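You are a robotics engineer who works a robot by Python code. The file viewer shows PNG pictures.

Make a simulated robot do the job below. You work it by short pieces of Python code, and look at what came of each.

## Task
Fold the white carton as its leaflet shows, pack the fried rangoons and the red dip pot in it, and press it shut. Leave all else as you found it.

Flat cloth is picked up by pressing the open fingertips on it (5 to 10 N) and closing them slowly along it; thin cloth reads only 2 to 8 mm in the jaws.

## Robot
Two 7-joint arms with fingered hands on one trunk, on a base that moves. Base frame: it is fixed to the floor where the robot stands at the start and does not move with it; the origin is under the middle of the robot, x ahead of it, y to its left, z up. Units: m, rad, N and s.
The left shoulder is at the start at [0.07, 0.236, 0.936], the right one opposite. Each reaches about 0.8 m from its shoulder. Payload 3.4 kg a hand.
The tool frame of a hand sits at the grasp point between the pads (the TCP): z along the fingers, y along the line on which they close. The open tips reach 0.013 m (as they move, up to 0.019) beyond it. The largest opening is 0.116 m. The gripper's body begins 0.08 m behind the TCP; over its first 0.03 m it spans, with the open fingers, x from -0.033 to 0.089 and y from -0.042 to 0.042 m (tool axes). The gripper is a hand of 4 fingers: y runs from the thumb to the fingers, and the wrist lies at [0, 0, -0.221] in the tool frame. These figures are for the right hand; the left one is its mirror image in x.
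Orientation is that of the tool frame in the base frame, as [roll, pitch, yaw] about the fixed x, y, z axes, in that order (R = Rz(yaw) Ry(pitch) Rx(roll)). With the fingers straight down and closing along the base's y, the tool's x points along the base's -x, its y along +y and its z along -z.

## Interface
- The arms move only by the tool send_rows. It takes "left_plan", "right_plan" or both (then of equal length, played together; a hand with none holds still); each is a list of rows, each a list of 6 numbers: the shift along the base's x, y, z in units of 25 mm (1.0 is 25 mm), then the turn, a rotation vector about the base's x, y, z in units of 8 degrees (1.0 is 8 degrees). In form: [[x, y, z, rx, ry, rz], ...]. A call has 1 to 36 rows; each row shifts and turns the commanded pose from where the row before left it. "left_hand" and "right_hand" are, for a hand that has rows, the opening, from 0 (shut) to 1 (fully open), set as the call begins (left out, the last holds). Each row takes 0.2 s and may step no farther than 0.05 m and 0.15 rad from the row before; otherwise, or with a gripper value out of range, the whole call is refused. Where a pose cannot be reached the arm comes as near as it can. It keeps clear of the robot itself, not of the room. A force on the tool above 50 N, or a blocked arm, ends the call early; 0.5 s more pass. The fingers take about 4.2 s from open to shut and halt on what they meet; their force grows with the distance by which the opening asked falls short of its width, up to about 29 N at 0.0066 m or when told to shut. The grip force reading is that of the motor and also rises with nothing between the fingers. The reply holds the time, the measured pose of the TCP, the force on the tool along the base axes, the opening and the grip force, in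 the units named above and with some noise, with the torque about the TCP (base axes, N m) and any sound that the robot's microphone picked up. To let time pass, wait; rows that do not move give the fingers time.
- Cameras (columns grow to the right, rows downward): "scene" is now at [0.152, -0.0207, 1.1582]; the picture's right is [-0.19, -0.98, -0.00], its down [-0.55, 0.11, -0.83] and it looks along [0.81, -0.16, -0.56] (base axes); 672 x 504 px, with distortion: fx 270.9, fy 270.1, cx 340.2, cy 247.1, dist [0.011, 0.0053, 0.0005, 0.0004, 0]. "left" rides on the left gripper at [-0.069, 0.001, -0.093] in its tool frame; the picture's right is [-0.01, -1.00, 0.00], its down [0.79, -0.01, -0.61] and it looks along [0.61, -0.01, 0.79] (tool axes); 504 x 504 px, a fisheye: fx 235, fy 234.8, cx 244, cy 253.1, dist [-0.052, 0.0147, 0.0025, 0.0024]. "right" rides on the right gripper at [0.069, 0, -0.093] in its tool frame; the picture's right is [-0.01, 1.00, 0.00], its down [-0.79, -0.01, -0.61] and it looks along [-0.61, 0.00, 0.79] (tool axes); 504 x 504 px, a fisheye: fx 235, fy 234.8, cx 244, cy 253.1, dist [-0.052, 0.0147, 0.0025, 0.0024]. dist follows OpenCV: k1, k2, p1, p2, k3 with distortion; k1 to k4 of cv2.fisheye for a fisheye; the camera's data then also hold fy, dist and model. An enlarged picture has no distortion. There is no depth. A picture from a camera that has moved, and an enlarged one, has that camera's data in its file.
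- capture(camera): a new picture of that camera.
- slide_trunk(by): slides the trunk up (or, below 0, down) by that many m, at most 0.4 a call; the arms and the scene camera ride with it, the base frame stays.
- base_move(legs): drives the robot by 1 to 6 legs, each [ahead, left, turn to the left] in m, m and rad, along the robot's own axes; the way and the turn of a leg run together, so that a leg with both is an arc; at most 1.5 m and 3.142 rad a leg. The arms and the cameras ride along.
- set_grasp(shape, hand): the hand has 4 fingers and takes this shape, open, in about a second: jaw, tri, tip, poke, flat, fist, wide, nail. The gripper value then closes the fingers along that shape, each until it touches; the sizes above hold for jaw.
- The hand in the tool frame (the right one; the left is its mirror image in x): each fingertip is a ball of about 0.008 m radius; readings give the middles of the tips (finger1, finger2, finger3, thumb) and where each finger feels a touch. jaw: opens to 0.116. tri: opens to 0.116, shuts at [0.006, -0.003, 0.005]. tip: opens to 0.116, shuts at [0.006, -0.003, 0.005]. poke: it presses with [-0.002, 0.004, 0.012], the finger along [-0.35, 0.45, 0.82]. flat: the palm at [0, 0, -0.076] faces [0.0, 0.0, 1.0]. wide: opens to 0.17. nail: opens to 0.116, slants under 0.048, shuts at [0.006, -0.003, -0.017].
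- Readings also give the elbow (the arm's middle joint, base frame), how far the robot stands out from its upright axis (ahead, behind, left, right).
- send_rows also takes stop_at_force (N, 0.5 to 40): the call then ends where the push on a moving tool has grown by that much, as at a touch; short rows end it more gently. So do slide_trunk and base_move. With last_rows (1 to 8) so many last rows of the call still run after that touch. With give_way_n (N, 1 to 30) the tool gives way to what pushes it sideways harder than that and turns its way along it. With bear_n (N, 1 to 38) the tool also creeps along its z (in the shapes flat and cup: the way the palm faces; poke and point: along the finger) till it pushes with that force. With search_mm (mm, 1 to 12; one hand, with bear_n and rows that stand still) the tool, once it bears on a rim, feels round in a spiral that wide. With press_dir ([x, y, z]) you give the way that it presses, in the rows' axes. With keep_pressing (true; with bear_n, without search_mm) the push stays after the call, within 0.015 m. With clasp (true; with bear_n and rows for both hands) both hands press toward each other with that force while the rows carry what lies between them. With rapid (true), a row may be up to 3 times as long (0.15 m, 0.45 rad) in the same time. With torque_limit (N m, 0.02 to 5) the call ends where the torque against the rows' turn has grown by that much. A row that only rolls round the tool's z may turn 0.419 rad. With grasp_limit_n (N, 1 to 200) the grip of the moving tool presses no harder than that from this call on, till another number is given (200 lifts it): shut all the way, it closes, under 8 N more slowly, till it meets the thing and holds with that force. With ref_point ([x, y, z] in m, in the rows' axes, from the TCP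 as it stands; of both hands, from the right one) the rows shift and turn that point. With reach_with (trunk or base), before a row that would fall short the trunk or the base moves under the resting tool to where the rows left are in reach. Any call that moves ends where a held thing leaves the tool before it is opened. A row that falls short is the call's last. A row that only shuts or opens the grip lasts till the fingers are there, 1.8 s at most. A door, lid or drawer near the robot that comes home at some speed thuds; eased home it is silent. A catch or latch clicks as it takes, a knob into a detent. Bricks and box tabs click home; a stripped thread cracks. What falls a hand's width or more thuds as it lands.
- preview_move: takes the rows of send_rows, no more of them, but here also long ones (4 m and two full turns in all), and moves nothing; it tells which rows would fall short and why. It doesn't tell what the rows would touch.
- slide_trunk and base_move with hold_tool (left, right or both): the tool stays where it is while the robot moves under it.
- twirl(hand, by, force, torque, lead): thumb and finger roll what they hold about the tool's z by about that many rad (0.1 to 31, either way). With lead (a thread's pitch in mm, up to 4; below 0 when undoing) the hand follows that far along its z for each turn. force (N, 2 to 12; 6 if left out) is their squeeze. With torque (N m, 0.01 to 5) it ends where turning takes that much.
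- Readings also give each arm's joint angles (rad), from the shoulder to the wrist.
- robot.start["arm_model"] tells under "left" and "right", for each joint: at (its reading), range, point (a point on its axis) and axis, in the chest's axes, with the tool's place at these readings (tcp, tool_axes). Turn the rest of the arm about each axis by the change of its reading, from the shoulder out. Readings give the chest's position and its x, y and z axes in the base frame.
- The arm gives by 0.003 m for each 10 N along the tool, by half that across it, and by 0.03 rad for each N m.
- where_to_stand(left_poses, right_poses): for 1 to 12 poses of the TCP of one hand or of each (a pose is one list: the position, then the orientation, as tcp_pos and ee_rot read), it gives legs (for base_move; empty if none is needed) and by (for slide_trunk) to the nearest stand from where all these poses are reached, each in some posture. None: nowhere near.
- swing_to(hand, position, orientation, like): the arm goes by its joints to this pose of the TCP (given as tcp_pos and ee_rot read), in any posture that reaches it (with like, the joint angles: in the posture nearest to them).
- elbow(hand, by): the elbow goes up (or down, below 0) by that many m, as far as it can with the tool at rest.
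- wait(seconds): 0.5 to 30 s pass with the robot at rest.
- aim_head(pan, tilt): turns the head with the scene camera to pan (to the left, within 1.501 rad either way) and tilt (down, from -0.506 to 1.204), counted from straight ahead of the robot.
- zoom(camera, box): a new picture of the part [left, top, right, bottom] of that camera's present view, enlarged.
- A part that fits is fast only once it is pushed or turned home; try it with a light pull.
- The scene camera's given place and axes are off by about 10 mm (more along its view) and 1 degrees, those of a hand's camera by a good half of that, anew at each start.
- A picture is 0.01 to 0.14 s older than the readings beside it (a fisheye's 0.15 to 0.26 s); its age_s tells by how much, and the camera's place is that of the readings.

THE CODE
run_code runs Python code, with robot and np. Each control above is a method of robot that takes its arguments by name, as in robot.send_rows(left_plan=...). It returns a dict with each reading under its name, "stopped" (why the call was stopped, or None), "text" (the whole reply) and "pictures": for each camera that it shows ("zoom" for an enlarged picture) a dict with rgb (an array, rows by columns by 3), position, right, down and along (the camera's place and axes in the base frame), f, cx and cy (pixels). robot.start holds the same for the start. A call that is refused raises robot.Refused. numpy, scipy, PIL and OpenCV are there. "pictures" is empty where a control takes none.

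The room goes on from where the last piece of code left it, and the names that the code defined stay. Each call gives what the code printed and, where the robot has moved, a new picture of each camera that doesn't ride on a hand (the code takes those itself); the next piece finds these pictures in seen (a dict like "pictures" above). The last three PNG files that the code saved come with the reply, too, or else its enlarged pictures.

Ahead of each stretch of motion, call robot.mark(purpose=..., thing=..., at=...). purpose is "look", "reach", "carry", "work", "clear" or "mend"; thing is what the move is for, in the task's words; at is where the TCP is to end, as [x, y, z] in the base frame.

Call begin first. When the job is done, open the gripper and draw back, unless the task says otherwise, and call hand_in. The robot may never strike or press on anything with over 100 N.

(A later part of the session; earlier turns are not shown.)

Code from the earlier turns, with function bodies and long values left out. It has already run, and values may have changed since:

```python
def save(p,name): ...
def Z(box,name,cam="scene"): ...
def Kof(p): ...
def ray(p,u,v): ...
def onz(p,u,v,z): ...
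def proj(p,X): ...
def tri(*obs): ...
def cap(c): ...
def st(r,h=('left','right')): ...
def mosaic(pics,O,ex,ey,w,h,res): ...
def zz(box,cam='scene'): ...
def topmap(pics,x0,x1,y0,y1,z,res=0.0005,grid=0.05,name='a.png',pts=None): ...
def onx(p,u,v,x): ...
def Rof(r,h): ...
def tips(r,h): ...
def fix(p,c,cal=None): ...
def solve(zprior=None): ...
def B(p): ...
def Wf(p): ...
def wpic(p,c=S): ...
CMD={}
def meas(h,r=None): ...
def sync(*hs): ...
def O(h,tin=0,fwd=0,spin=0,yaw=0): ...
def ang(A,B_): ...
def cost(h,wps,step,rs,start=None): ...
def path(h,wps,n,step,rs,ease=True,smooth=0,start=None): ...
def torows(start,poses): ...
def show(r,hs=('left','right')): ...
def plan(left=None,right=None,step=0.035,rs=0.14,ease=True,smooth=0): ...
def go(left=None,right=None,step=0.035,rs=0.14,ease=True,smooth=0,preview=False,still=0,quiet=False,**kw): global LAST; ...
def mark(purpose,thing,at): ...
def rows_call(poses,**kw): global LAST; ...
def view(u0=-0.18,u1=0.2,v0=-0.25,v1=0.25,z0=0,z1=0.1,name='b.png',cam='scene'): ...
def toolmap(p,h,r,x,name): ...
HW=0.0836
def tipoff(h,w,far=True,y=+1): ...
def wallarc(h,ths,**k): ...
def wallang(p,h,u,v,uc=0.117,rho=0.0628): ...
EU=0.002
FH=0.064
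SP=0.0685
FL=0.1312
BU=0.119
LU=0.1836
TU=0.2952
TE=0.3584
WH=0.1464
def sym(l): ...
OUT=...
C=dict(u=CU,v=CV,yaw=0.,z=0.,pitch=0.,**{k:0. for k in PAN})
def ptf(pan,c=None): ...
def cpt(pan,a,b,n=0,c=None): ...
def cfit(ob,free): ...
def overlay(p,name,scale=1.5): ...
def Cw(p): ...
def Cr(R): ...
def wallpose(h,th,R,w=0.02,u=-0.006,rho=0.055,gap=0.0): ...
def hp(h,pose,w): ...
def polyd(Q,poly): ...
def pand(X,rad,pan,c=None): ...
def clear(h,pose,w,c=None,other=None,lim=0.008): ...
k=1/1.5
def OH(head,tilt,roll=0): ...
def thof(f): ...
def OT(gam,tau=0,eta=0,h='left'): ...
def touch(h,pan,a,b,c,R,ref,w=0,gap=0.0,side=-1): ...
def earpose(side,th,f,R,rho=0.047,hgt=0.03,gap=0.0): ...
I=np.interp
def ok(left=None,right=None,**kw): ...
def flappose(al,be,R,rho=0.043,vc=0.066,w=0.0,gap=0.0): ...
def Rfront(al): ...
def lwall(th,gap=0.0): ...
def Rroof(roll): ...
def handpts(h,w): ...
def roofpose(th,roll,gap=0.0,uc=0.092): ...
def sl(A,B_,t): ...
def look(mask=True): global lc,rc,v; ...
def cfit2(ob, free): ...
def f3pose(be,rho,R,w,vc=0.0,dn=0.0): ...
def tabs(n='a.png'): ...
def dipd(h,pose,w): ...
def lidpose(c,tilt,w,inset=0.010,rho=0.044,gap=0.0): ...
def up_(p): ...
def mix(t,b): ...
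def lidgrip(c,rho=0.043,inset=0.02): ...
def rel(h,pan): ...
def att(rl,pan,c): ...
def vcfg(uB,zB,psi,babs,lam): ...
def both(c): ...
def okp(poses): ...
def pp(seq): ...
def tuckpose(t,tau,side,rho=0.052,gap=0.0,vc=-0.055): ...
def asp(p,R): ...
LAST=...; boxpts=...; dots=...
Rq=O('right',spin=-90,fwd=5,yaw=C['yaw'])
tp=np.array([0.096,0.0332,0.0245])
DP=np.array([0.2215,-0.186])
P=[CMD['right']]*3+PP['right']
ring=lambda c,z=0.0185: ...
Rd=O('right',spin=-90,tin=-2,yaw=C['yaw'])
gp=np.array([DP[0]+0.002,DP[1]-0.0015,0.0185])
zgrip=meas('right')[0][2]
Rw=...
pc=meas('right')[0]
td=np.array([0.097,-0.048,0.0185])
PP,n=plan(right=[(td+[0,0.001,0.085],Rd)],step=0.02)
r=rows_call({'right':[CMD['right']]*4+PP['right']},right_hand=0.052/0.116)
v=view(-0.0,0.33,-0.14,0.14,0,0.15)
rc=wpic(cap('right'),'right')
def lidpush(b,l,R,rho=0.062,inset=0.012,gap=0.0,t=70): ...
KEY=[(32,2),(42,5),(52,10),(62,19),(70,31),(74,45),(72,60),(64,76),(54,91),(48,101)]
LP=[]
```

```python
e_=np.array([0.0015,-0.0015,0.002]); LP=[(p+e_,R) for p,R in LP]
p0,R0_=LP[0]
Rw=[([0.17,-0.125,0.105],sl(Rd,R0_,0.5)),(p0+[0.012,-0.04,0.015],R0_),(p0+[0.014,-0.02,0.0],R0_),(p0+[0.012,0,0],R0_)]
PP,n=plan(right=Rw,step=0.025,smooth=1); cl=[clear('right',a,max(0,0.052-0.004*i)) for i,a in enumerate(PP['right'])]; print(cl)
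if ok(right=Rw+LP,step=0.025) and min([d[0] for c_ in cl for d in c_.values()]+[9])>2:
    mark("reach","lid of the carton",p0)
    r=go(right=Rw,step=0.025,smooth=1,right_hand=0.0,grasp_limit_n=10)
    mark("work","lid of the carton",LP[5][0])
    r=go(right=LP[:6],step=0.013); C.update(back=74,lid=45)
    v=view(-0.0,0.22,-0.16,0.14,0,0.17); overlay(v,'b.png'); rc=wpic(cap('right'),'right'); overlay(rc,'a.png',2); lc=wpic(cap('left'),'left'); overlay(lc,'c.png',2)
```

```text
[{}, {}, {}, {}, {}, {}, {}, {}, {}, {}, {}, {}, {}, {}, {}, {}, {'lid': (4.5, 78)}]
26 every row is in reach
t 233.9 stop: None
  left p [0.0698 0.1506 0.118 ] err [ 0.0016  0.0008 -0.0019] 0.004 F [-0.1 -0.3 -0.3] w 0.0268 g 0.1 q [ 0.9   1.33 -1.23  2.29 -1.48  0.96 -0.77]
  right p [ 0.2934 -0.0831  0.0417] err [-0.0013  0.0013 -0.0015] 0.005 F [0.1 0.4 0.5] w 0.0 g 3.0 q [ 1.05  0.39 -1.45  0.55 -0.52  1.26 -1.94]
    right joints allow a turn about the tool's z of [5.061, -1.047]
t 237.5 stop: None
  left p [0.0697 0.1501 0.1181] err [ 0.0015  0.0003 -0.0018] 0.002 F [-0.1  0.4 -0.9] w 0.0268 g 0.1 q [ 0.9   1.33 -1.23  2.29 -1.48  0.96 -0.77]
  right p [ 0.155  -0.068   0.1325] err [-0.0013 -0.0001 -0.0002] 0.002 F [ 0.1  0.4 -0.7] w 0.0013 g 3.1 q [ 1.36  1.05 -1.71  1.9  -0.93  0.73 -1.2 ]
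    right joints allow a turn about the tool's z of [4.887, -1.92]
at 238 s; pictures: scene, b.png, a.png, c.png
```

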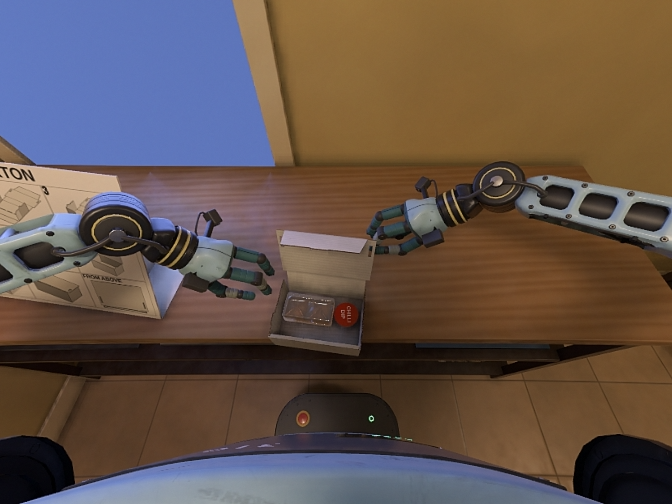

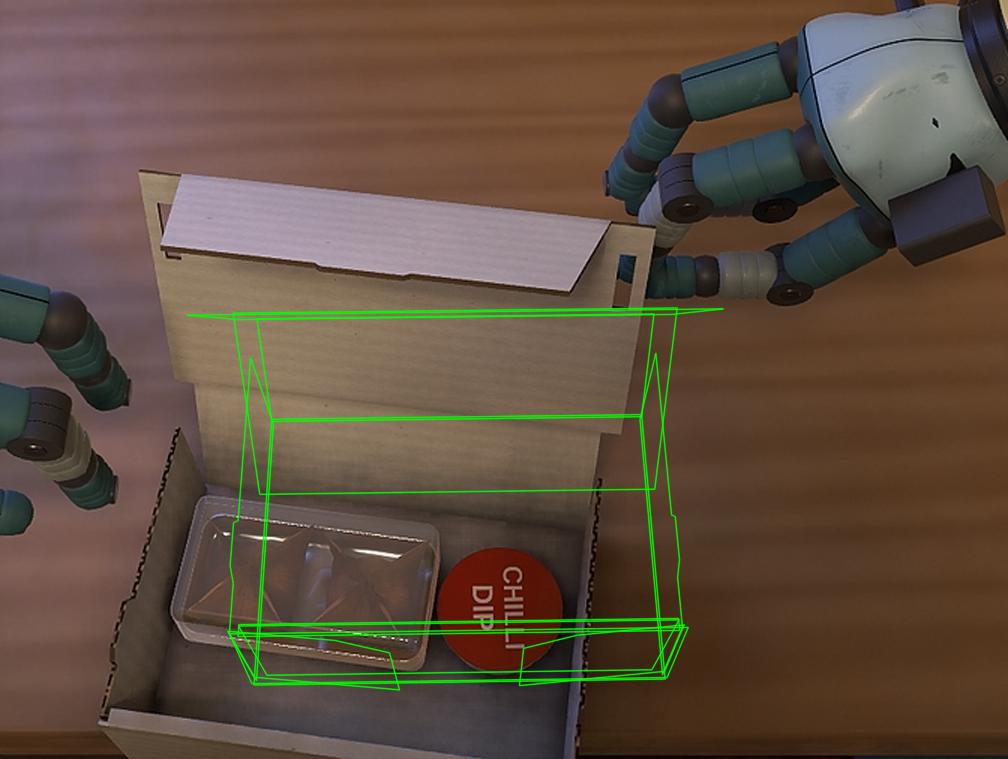

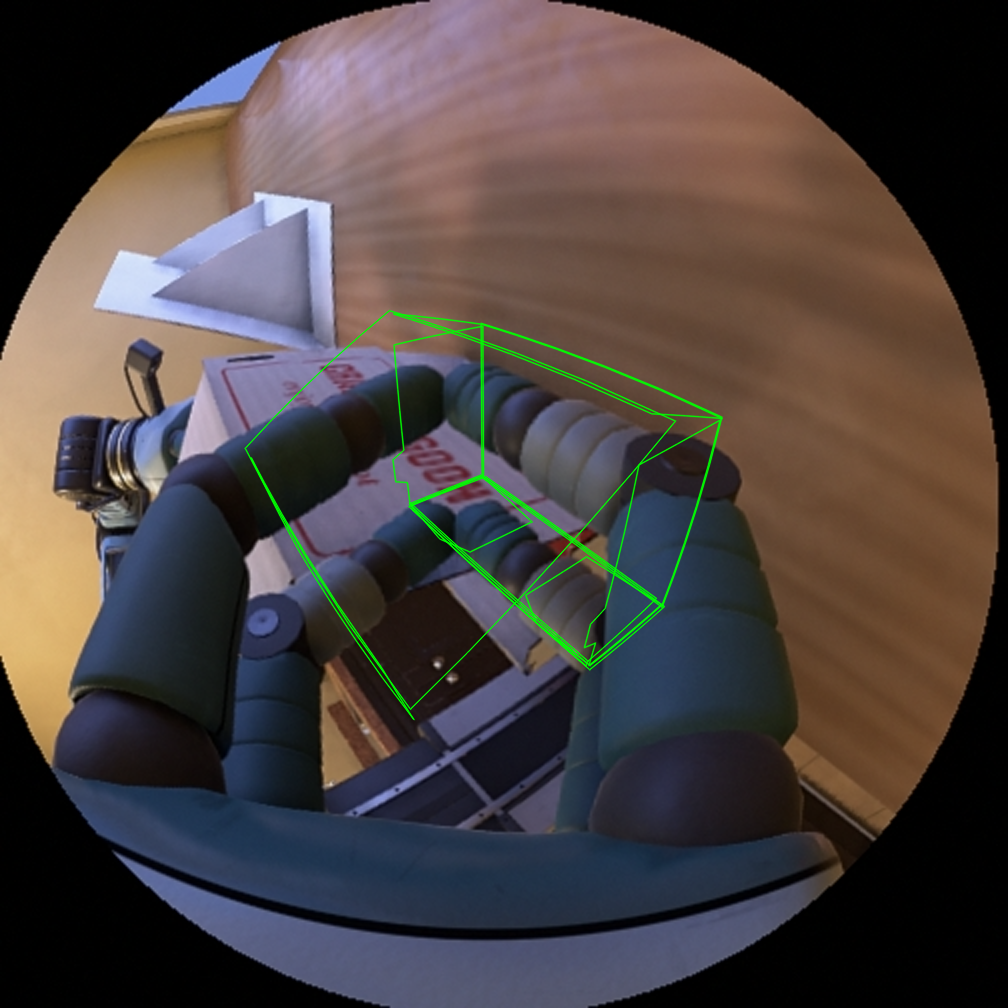

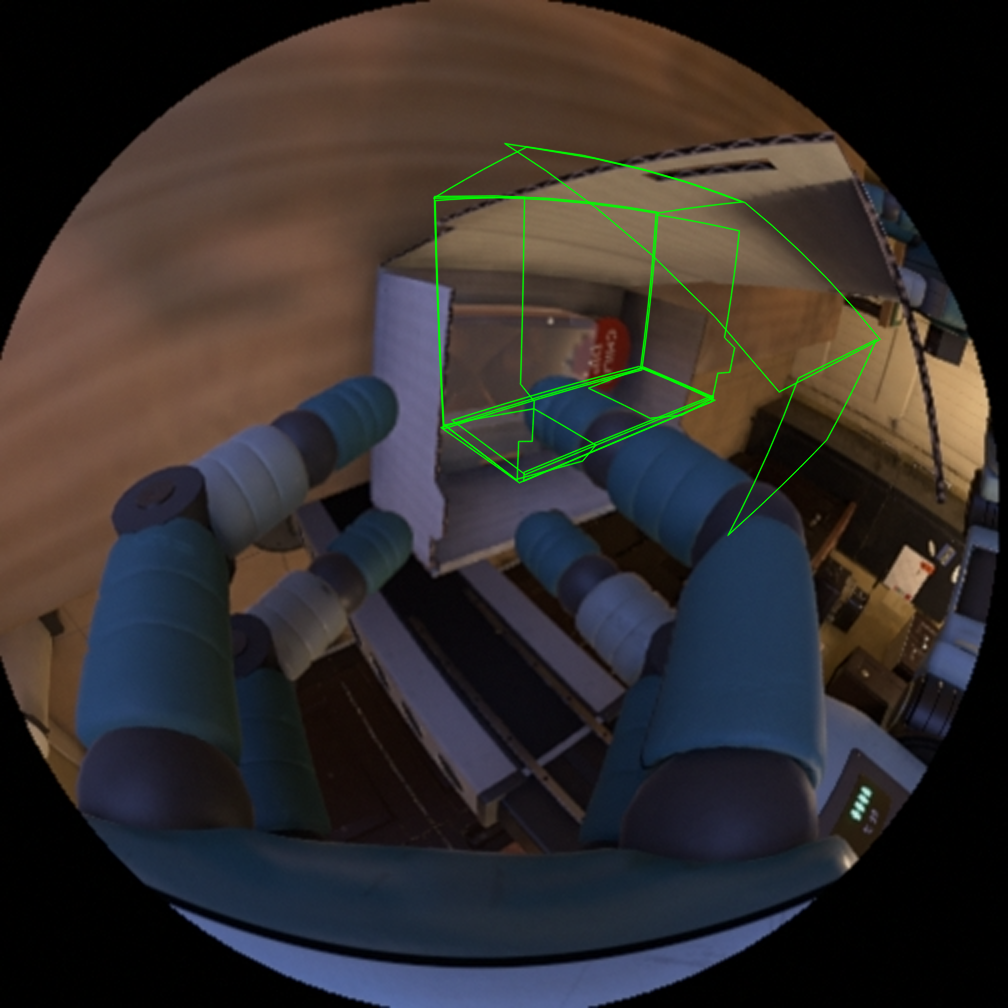

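```python
C.update(u=-0.02,v=0.045,yaw=-8,back=65,lid=25)
cfit2([(v,'lid',TU,.0916,139*k,170*k),(v,'lid',TU,-.0916,656*k,227*k),(v,'wR',0.117,-WH,600*k,478*k),(v,'wL',0.117,WH,177*k,428*k),(v,'front',-FH,.0846,100*k,722*k),(v,'tuck',TE,-.064,573*k,292*k),(v,'tuck',TE,.064,161*k,247*k),(v,'lid',LU-.001,.0916,174*k,380*k),(v,'lid',LU-.001,-.0916,621*k,434*k),(lc,'lid',TU,.0916,834/2,134/2),(lc,'tuck',TE,.064,942/2,502/2),(lc,'wL',0.117,WH,452/2,286/2)],['u','v','yaw','back','lid','tuck'])
def onlid():
    Rl_,tl=ptf('lid'); print('tips on lid',(Wf(tips(LAST,'right'))-tl)@Rl_-[LU,-0.0916,0])
onlid()
hold=(meas('right'),0.0); WB=0.1
def block(c,tau,gap=0.0,hgt=0.035):
    return touch('left','front',-hgt,-0.005,c,OT(180,tau,0),[0.019,0,0.005],w=WB,gap=gap)
def shifted(d,**kw):
    c=dict(C); a=np.radians(C['yaw']); c['u']+=d*np.cos(a); c['v']+=d*np.sin(a); c.update(kw); return c
b0=block(C,5,0.006); BL=[block(shifted(d),I(d,[0,0.08],[5,24])) for d in np.linspace(0,0.08,5)]
print(b0[0],BL[-1][0])
Lw=[([-0.03,0.13,0.115],OT(80,10,-90)),(b0[0]+[-0.004,0.005,0.07],OT(170,3,0)),b0]
PP,n=plan(Lw,step=0.02,smooth=1); print([clear('left',a,min(WB,0.027+0.005*i),other=hold) for i,a in enumerate(PP['left'])])
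go(Lw+BL,step=0.02,preview=True)
```

```text
{'u': -0.0235, 'v': 0.0485, 'yaw': -7.3709, 'back': 71.5951, 'lid': 4.0873, 'tuck': 70.5213} res [ 0.6  0.1  0.1 -1.2 -2.   0.3 -0.9  0.3  0.2  0.4 -2.1  1.1  0.6  1.1  0.9  0.4 -0.1 -1.   5.  -0.2  2.2 -0.8  1.2  2.4]
tips on lid [[ 0.0784  0.001  -0.0536]
 [ 0.0687 -0.0048 -0.0178]
 [ 0.0782  0.0028 -0.0135]
 [ 0.0882  0.0089 -0.0483]]
[-0.0579  0.0479  0.0395] [0.0274 0.0369 0.0329]
[{}, {}, {}, {}, {}, {}, {}, {}, {}, {}, {}, {}, {}, {}, {}, {}, {}, {}, {}, {}, {}, {}, {}, {'eL': (1.9, 66), 'front': (4.2, 66), 'spine': (4.2, 66)}, {'eL': (3.5, 66), 'front': (5.6, 66), 'spine': (6.2, 71)}, {'eL': (4.1, 66), 'eR': (5.9, 44), 'front': (6.0, 66), 'spine': (7.1, 75)}]
30 rows: left hand would fall short: row 5, 6, 7, 8, 9, 10, 11, 12, 13, 14, 15, 16, 17, 18, 19, 20, 21 (row 5: joint 4 at its end (1 is at the shoulder); short by 0.004 m and 0.035 rad; another posture of the arm reaches the last pose; with reach_with the robot looks for a place from which the rows are in reach)
left fingertips at the last pose, as now bent (base frame): [[0.494, -0.254, 0.84], [0.529, -0.255, 0.855], [0.53, -0.213, 0.855], [0.496, -0.212, 0.841]]
at 238 s; pictures: scene
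```

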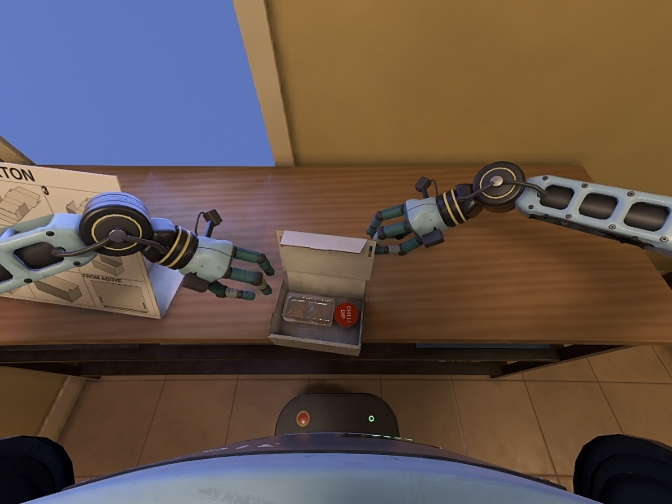

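```python
Lw=[([0.025,0.125,0.105],OT(50,15,-90)),([-0.01,0.08,0.105],OT(110,0,-90)),(b0[0]+[-0.006,0.003,0.065],OT(170,2,0)),b0]
PP,n=plan(Lw,step=0.02,smooth=1); print([clear('left',a,min(WB,0.027+0.005*i),other=hold,lim=0.012) for i,a in enumerate(PP['left'])])
go(Lw+BL,step=0.02,preview=True)
```

```text
[{}, {}, {}, {}, {}, {}, {}, {}, {}, {}, {}, {}, {}, {}, {}, {}, {}, {}, {}, {}, {}, {}, {}, {'eL': (2.4, 66), 'front': (4.8, 66), 'spine': (4.8, 66), 'flap': (9.3, 66)}, {'eL': (3.7, 66), 'eR': (8.6, 44), 'front': (5.8, 66), 'spine': (6.4, 71), 'flap': (10.3, 66)}, {'eL': (4.1, 66), 'eR': (5.9, 44), 'front': (6.0, 66), 'spine': (7.1, 75), 'flap': (10.5, 66)}]
30 rows: left hand would fall short: row 22 (row 22: joint 6, 7 at its end (1 is at the shoulder); short by 0.003 m and 0.052 rad; another posture of the arm reaches the last pose; with reach_with the robot looks for a place from which the rows are in reach)
left fingertips at the last pose, as now bent (base frame): [[0.494, -0.254, 0.84], [0.529, -0.255, 0.855], [0.53, -0.213, 0.855], [0.496, -0.212, 0.841]]
at 238 s; pictures: scene
```

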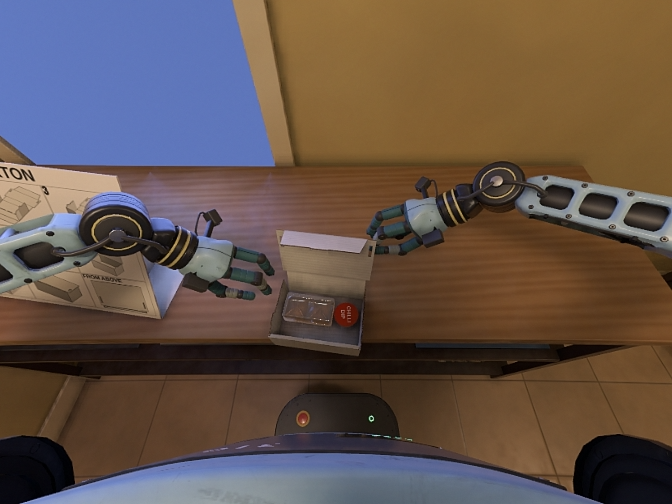

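```python
Lw=[([0.025,0.125,0.105],OT(50,15,-90)),([-0.012,0.08,0.1],OT(105,0,-90)),(b0[0]+[-0.016,0.003,0.052],OT(152,0,0)),b0]
PP,n=plan(Lw,step=0.02,smooth=1); cl=[clear('left',a,min(WB,0.027+0.005*i),other=hold,lim=0.012) for i,a in enumerate(PP['left'])]; print(cl[-9:])
if ok(Lw+BL,step=0.02) and min([d[0] for c_ in cl for k_,d in c_.items() if k_[0]!='e']+[9])>2:
    mark("mend","front wall of the carton, to back it",b0[0])
    r=go(Lw,step=0.02,smooth=1,left_hand=WB/0.116)
    v=view(-0.06,0.22,-0.14,0.16,0,0.17); overlay(v,'b.png'); rc=wpic(cap('right'),'right'); overlay(rc,'a.png',2); lc=wpic(cap('left'),'left'); overlay(lc,'c.png',2)
```

```text
[{}, {}, {}, {}, {'eL': (8.9, 66), 'front': (8.4, 66), 'spine': (8.4, 66), 'flap': (10.0, 66)}, {'eL': (-0.4, 66), 'front': (1.7, 66), 'spine': (1.7, 66), 'flap': (5.6, 66)}, {'eL': (-0.8, 68), 'front': (1.9, 66), 'spine': (2.1, 69), 'flap': (6.4, 66)}, {'eL': (2.9, 66), 'front': (5.1, 66), 'spine': (5.7, 72), 'flap': (9.6, 66)}, {'eL': (4.1, 66), 'eR': (5.9, 44), 'front': (6.0, 66), 'spine': (7.1, 75), 'flap': (10.5, 66)}]
28 every row is in reach
at 238 s; pictures: scene
```

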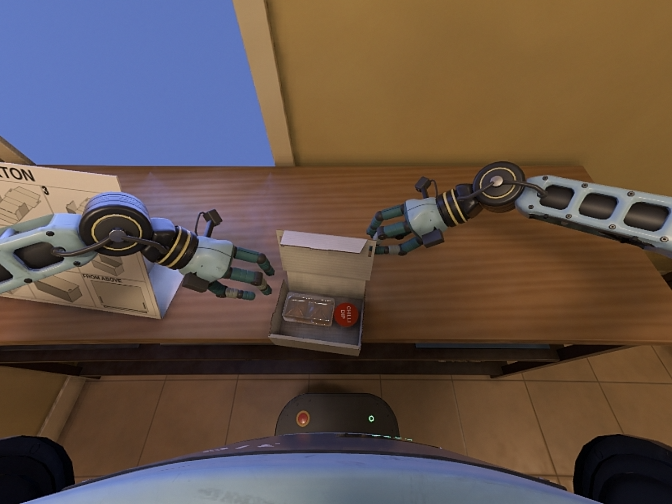

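```python
Lw[2]=(b0[0]+[-0.021,0.003,0.052],OT(154,0,0))
if ok(Lw+BL,step=0.02):
    mark("mend","front wall of the carton, to back it",b0[0])
    r=go(Lw,step=0.02,smooth=1,left_hand=WB/0.116)
    v=view(-0.06,0.22,-0.14,0.16,0,0.17); overlay(v,'b.png'); rc=wpic(cap('right'),'right'); overlay(rc,'a.png',2); lc=wpic(cap('left'),'left'); overlay(lc,'c.png',2)
```

```text
28 every row is in reach
t 243.0 stop: None
  left p [-0.0551  0.048   0.0383] err [ 0.0027  0.0001 -0.0012] 0.004 F [-0.3  0.1  0. ] w 0.1009 g 0.0 q [ 0.48  0.46 -1.37  2.37 -2.63  1.93  3.01]
  right p [ 0.1554 -0.068   0.1326] err [-0.0008 -0.0002 -0.0001] 0.005 F [-0.1 -0.9 -0.6] w 0.0017 g 3.4 q [ 1.36  1.04 -1.71  1.9  -0.93  0.73 -1.2 ]
    right_touch [None, None, [-0.0245, -0.0337, -0.0202], None]
    left joints allow a turn about the tool's z of [6.283, -0.175]
at 243 s; pictures: scene, b.png, a.png, c.png
```

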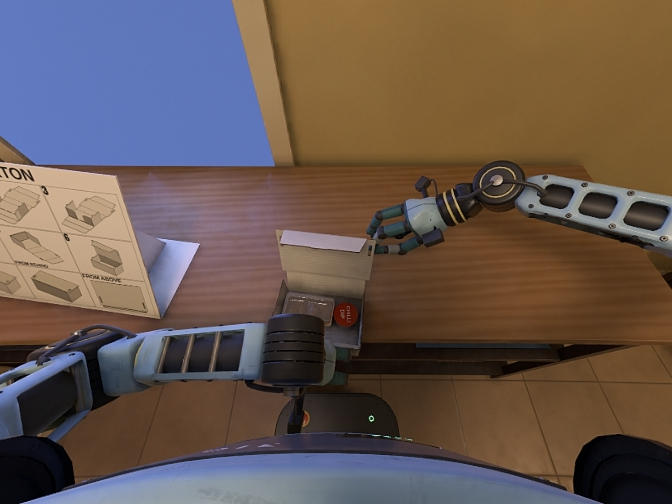

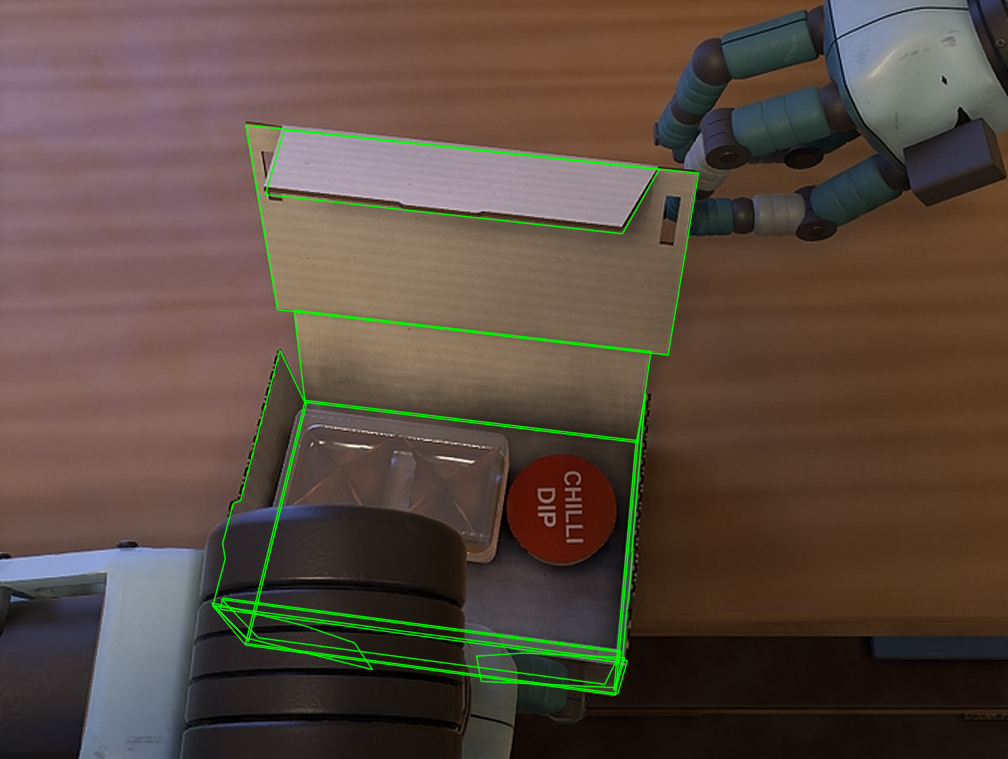

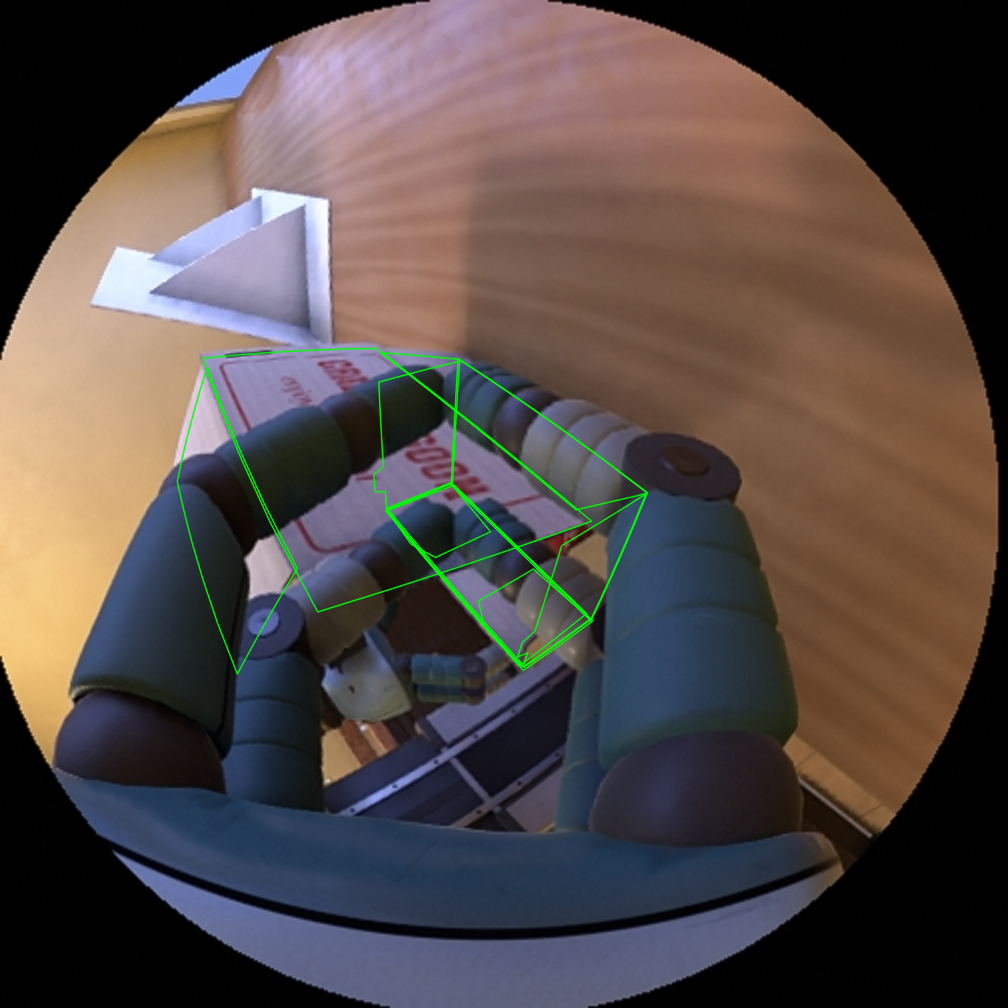

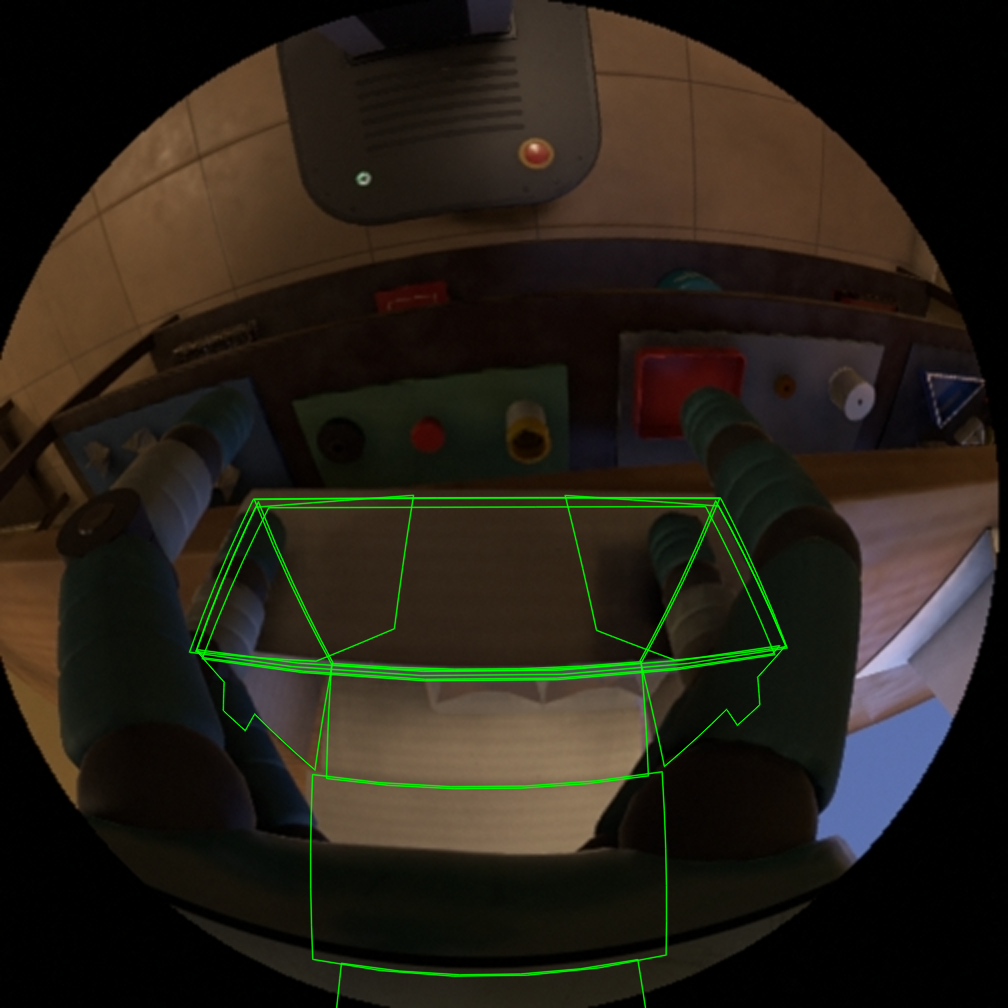

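```python
def lidpush(c,tin,rho,inset,gap=0.0,spin=0):
    lam=c['back']+c['lid']; R=Cr(O('right',tin=tin,spin=spin))
    p,R=touch('right','lid',LU+rho,-0.0916+inset,c,R,[-0.019,I(lam,[70,120],[0,0.0075]),0.005],w=0,gap=gap); return p+[0.001,0,0.0005],R
LS=[block(C,5,0.003,0.044)]; RS=[lidpush(C,60,0.073,0.008,0.001)]
for i,d in enumerate(np.linspace(0,0.08,12)):
    c=shifted(d,back=I(d,[0,0.08],[70,84]),lid=I(d,[0,0.08],[4,8]))
    LS.append(block(c,I(d,[0,0.08],[5,24]),0.0015,0.045)); RS.append(lidpush(c,I(d,[0,0.08],[60,55]),I(d,[0,0.08],[0.073,0.068]),I(i,[0,4],[0.016,0.04])))
print(RS[0][0]-CMD['right'][0],ang(RS[0][1],CMD['right'][1]),RS[-1][0],clear('left',LS[-1],WB,c,(RS[-1],0)))
RS=[(RS[0][0]*0.5+CMD['right'][0]*0.5,sl(CMD['right'][1],RS[0][1],0.5))]+RS; LS=[(LS[0][0]*0.5+CMD['left'][0]*0.5,LS[0][1])]+LS
if okp({'left':LS,'right':RS}):
    mark("mend","white carton, back onto the table",LS[-1][0])
    r=rows_call({'left':LS,'right':RS}); C.update(c)
    def look3():
        global v,lc,rc
        v=view(0.02,0.26,-0.13,0.16,0,0.17,name=None); overlay(v,'b.png'); rc=wpic(cap('right'),'right'); overlay(rc,'a.png',2); lc=wpic(cap('left'),'left'); overlay(lc,'c.png',2)
    look3(); onlid()
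```

```text
[ 0.0057  0.0042 -0.0012] 0.20678745550246855 [ 0.2024 -0.0349  0.1397] {'eL': (-0.6, 66), 'eR': (1.3, 44), 'front': (1.5, 66), 'spine': (7.7, 71), 'flap': (6.0, 66)}
every row is in reach
t 247.1 stop: None
  left p [0.0285 0.0354 0.043 ] err [ 0.0025 -0.0016  0.0001] 0.004 F [0.3 0.5 0.3] w 0.1009 g 0.0 q [ 0.64  0.48 -1.48  2.31 -2.87  1.78  3.02]
  right p [ 0.1998 -0.0348  0.1399] err [-0.0026  0.0001  0.0002] 0.003 F [ 0.2  0.1 -0.2] w 0.0016 g 2.9 q [ 1.39  0.92 -1.74  1.8  -0.89  0.57 -1.1 ]
    right_touch [None, [-0.0261, 0.0233, -0.0173], None, None]
    left joints allow a turn about the tool's z of [5.934, 0.0]
    right joints allow a turn about the tool's z of [5.061, -2.094]
tips on lid [[ 0.0655  0.0375 -0.0475]
 [ 0.0663  0.037  -0.01  ]
 [ 0.0771  0.0441 -0.0097]
 [ 0.0763  0.0451 -0.0472]]
at 247 s; pictures: scene, b.png, a.png, c.png
```

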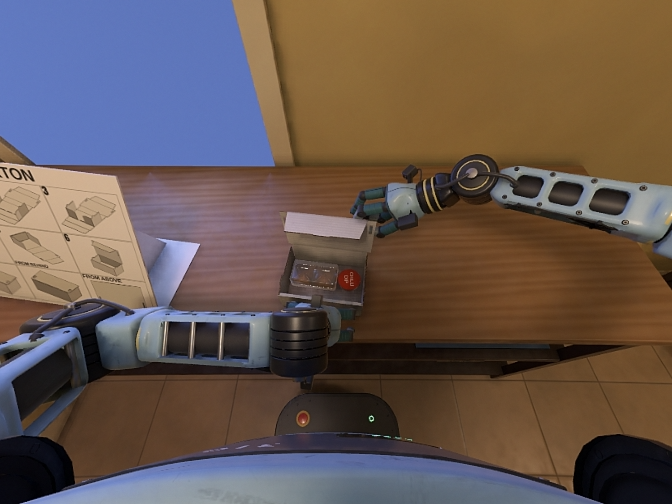

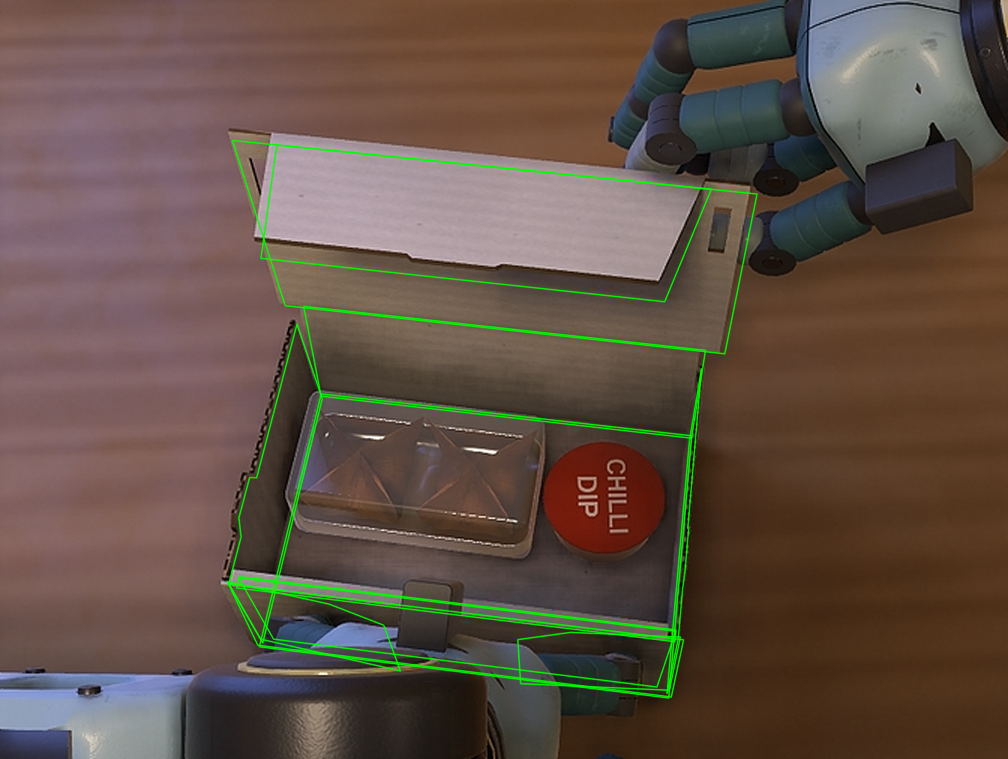

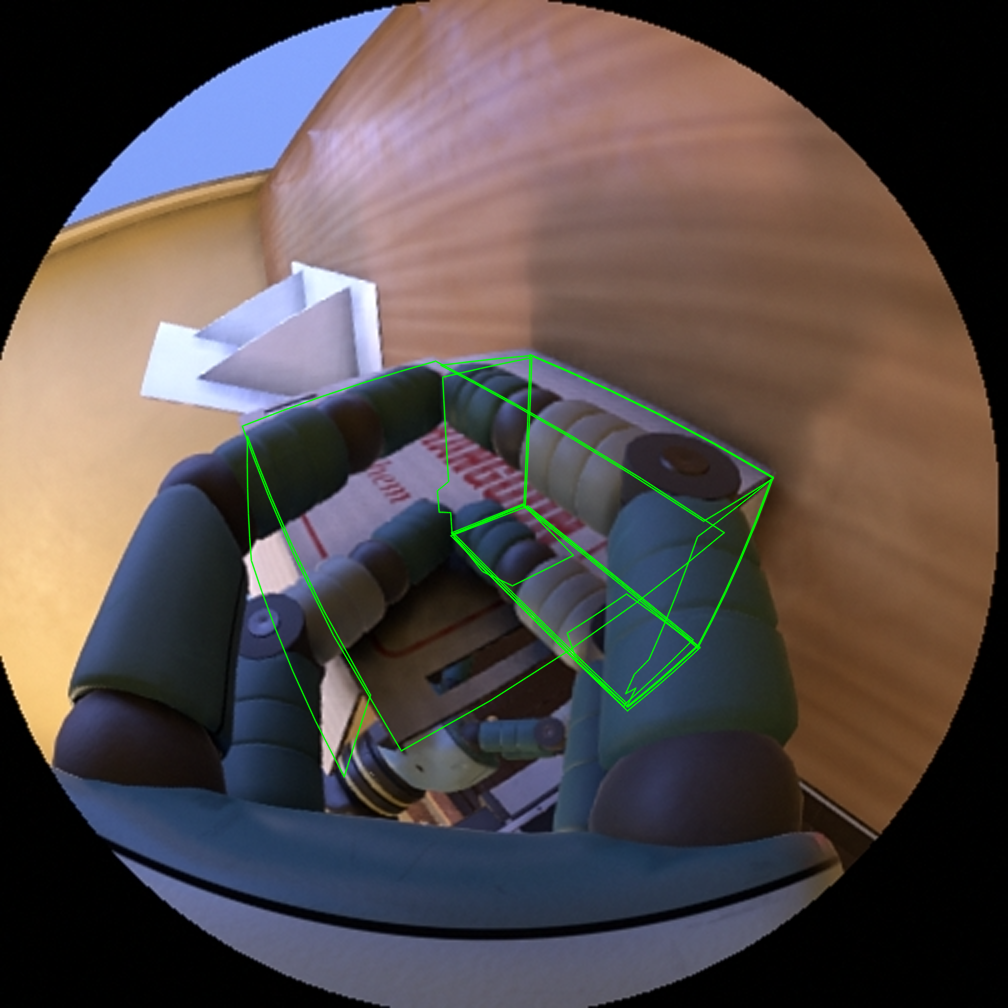

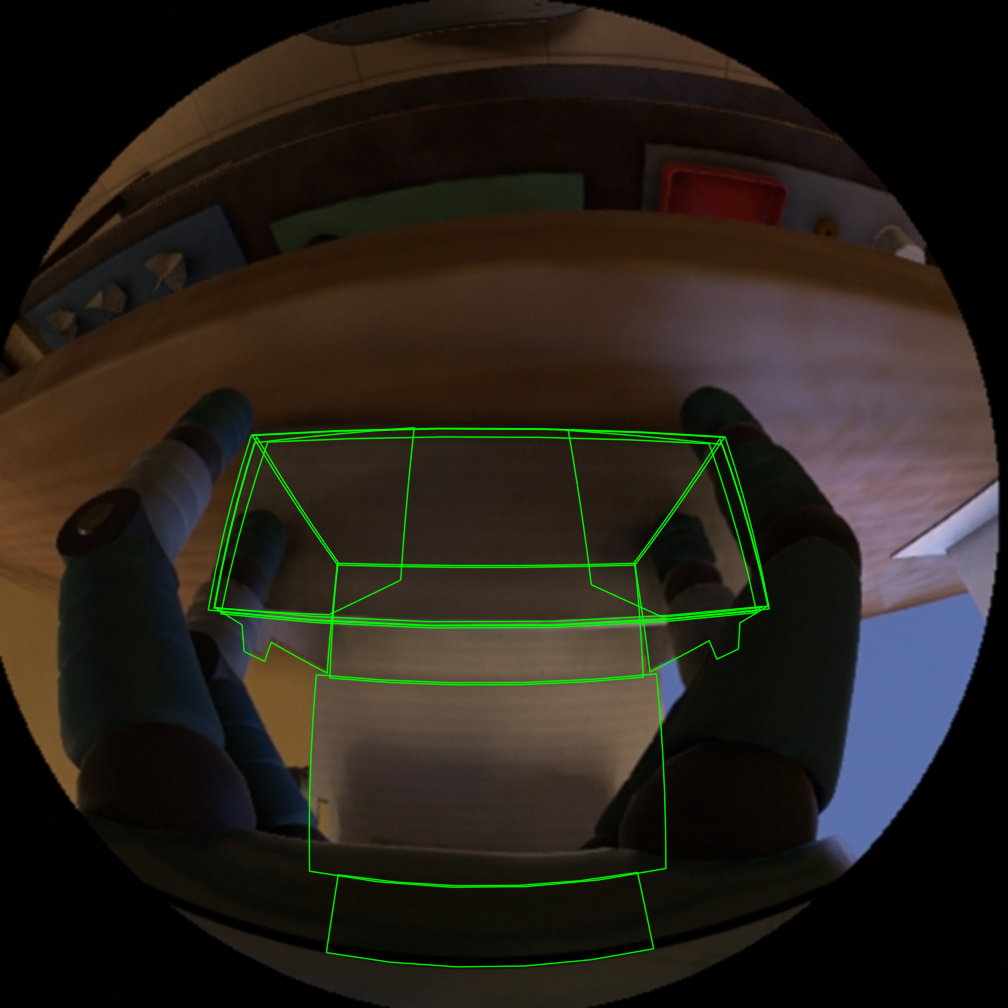

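```python
print(C)
print(CMD)
look3()
```

```text
{'u': np.float64(0.055842646199307656), 'v': np.float64(0.038215869041823905), 'yaw': -7.370945541677475, 'z': np.float64(0.0), 'pitch': np.float64(0.0), 'wR': 90.09006754755306, 'wL': 88.12262580105173, 'eR': 85.29189542035009, 'eL': 83.78314173886235, 'front': 90.58275596844466, 'spine': 90, 'flap': 90, 'back': np.float64(84.0), 'lid': np.float64(8.0), 'tuck': 70.52129997697854}
{'left': (array([0.026 , 0.037 , 0.0429]), array([[ 0.906 , -0.1283,  0.4034],
       [-0.1172, -0.9917, -0.0522],
       [ 0.4067, -0.    , -0.9135]])), 'right': (array([ 0.2024, -0.0349,  0.1397]), array([[ 0.9917, -0.0736,  0.1051],
       [-0.1283, -0.5688,  0.8124],
       [ 0.    , -0.8192, -0.5736]]))}
at 247 s; pictures: b.png, a.png, c.png
```

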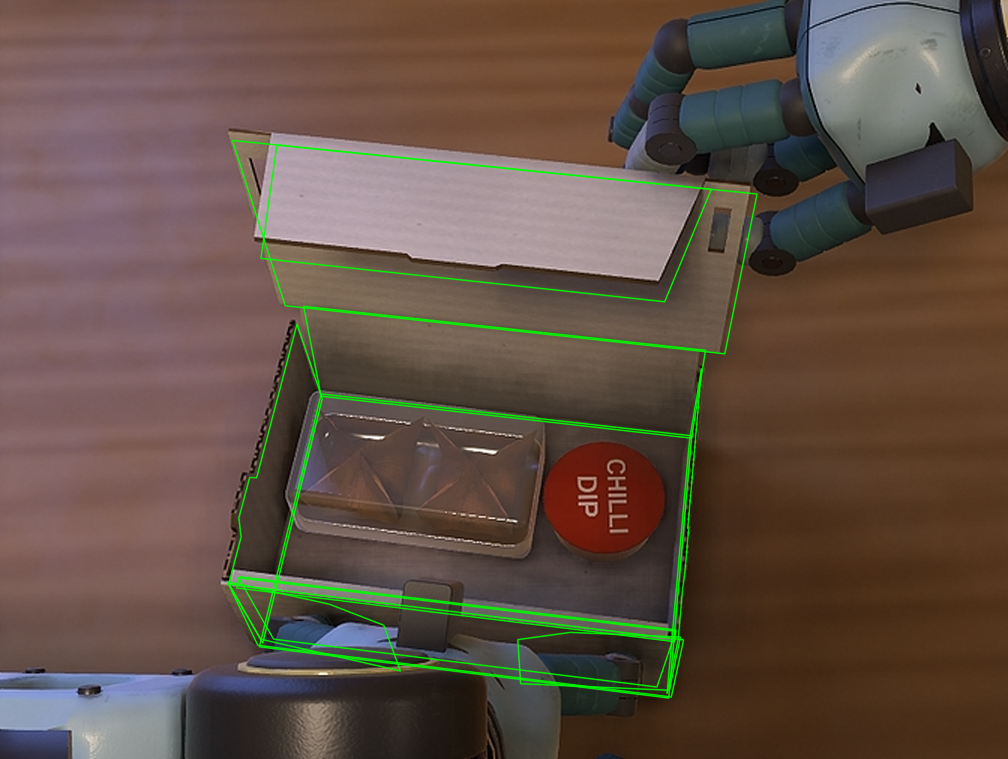

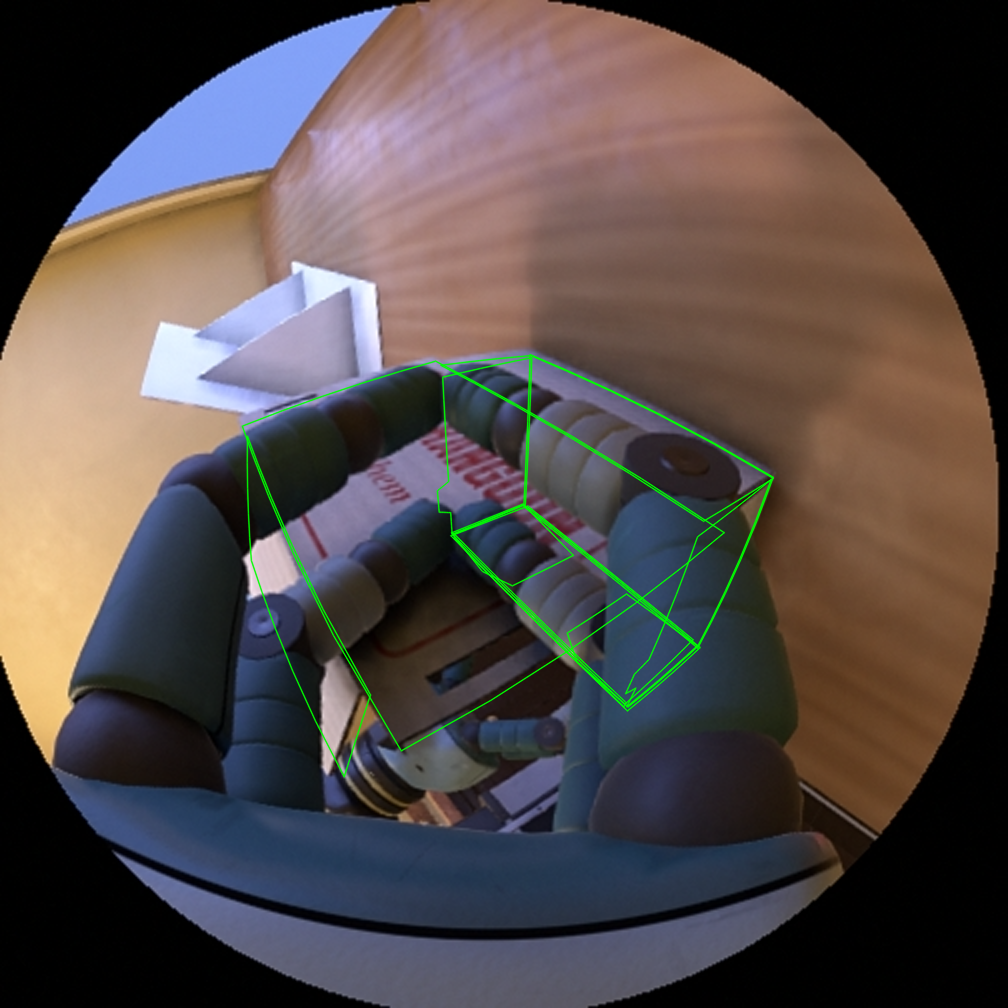

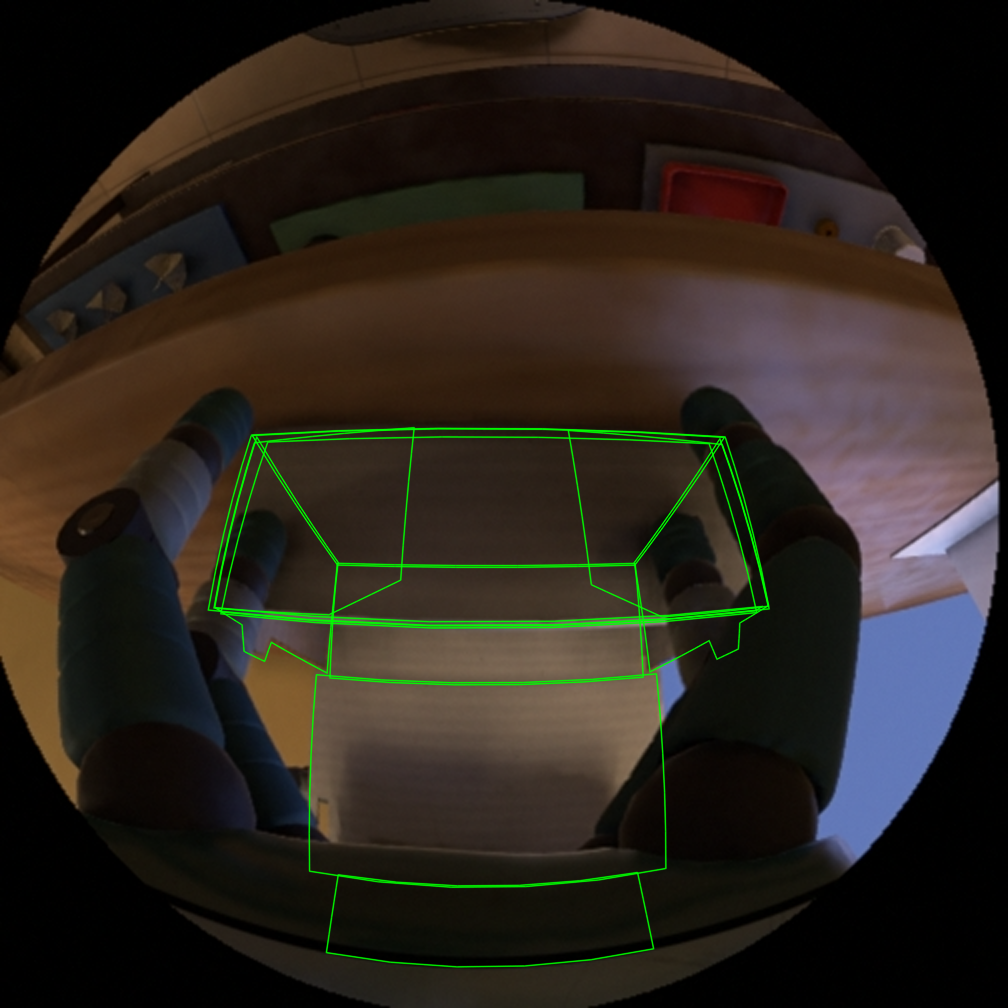

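```python
k=1/1.5
print(OUT)
print(HW,WH,EU,FH,SP,FL,BU,LU,TU,TE)
show(LAST)
onlid()
```

```text
{'floor': [(0, 0.0836), (0.119, 0.0836), (0.119, -0.0836), (0, -0.0836)], 'wL': [(0.002, 0.0836), (0.002, 0.1464), (0.021, 0.1464), (0.025, 0.1548), (0.042, 0.1548), (0.046, 0.1464), (0.117, 0.1464), (0.117, 0.0836)], 'wR': [(0.002, -0.0836), (0.002, -0.1464), (0.021, -0.1464), (0.025, -0.1548), (0.042, -0.1548), (0.046, -0.1464), (0.117, -0.1464), (0.117, -0.0836)], 'eL': [(0.002, 0.0856), (0.002, 0.1464), (-0.038, 0.1464), (-0.0576, 0.1364), (-0.0576, 0.0856)], 'eR': [(0.002, -0.0856), (0.002, -0.1464), (-0.038, -0.1464), (-0.0576, -0.1364), (-0.0576, -0.0856)], 'front': [(0, 0.0846), (-0.064, 0.0846), (-0.064, -0.0846), (0, -0.0846)], 'spine': [(-0.064, 0.0815), (-0.0685, 0.0815), (-0.0685, -0.0815), (-0.064, -0.0815)], 'flap': [(-0.0685, 0.0815), (-0.1312, 0.0785), (-0.1312, -0.0785), (-0.0685, -0.0815)], 'back': [(0.119, 0.0836), (0.1836, 0.0836), (0.1836, -0.0836), (0.119, -0.0836)], 'lid': [(0.1826, 0.0916), (0.2952, 0.0916), (0.2952, -0.0916), (0.1826, -0.0916)], 'tuck': [(0.2952, 0.076), (0.3584, 0.064), (0.3584, -0.064), (0.2952, -0.076)]}
0.0836 0.1464 0.002 0.064 0.0685 0.1312 0.119 0.1836 0.2952 0.3584
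t 247.1 stop: None
  left p [0.0285 0.0354 0.043 ] err [ 0.0025 -0.0016  0.0001] 0.004 F [0.3 0.5 0.3] w 0.1009 g 0.0 q [ 0.64  0.48 -1.48  2.31 -2.87  1.78  3.02]
  right p [ 0.1998 -0.0348  0.1399] err [-0.0026  0.0001  0.0002] 0.003 F [ 0.2  0.1 -0.2] w 0.0016 g 2.9 q [ 1.39  0.92 -1.74  1.8  -0.89  0.57 -1.1 ]
    right_touch [None, [-0.0261, 0.0233, -0.0173], None, None]
    left joints allow a turn about the tool's z of [5.934, 0.0]
    right joints allow a turn about the tool's z of [5.061, -2.094]
tips on lid [[ 0.0655  0.0375 -0.0475]
 [ 0.0663  0.037  -0.01  ]
 [ 0.0771  0.0441 -0.0097]
 [ 0.0763  0.0451 -0.0472]]
at 247 s; pictures: none, as the robot has not moved
```

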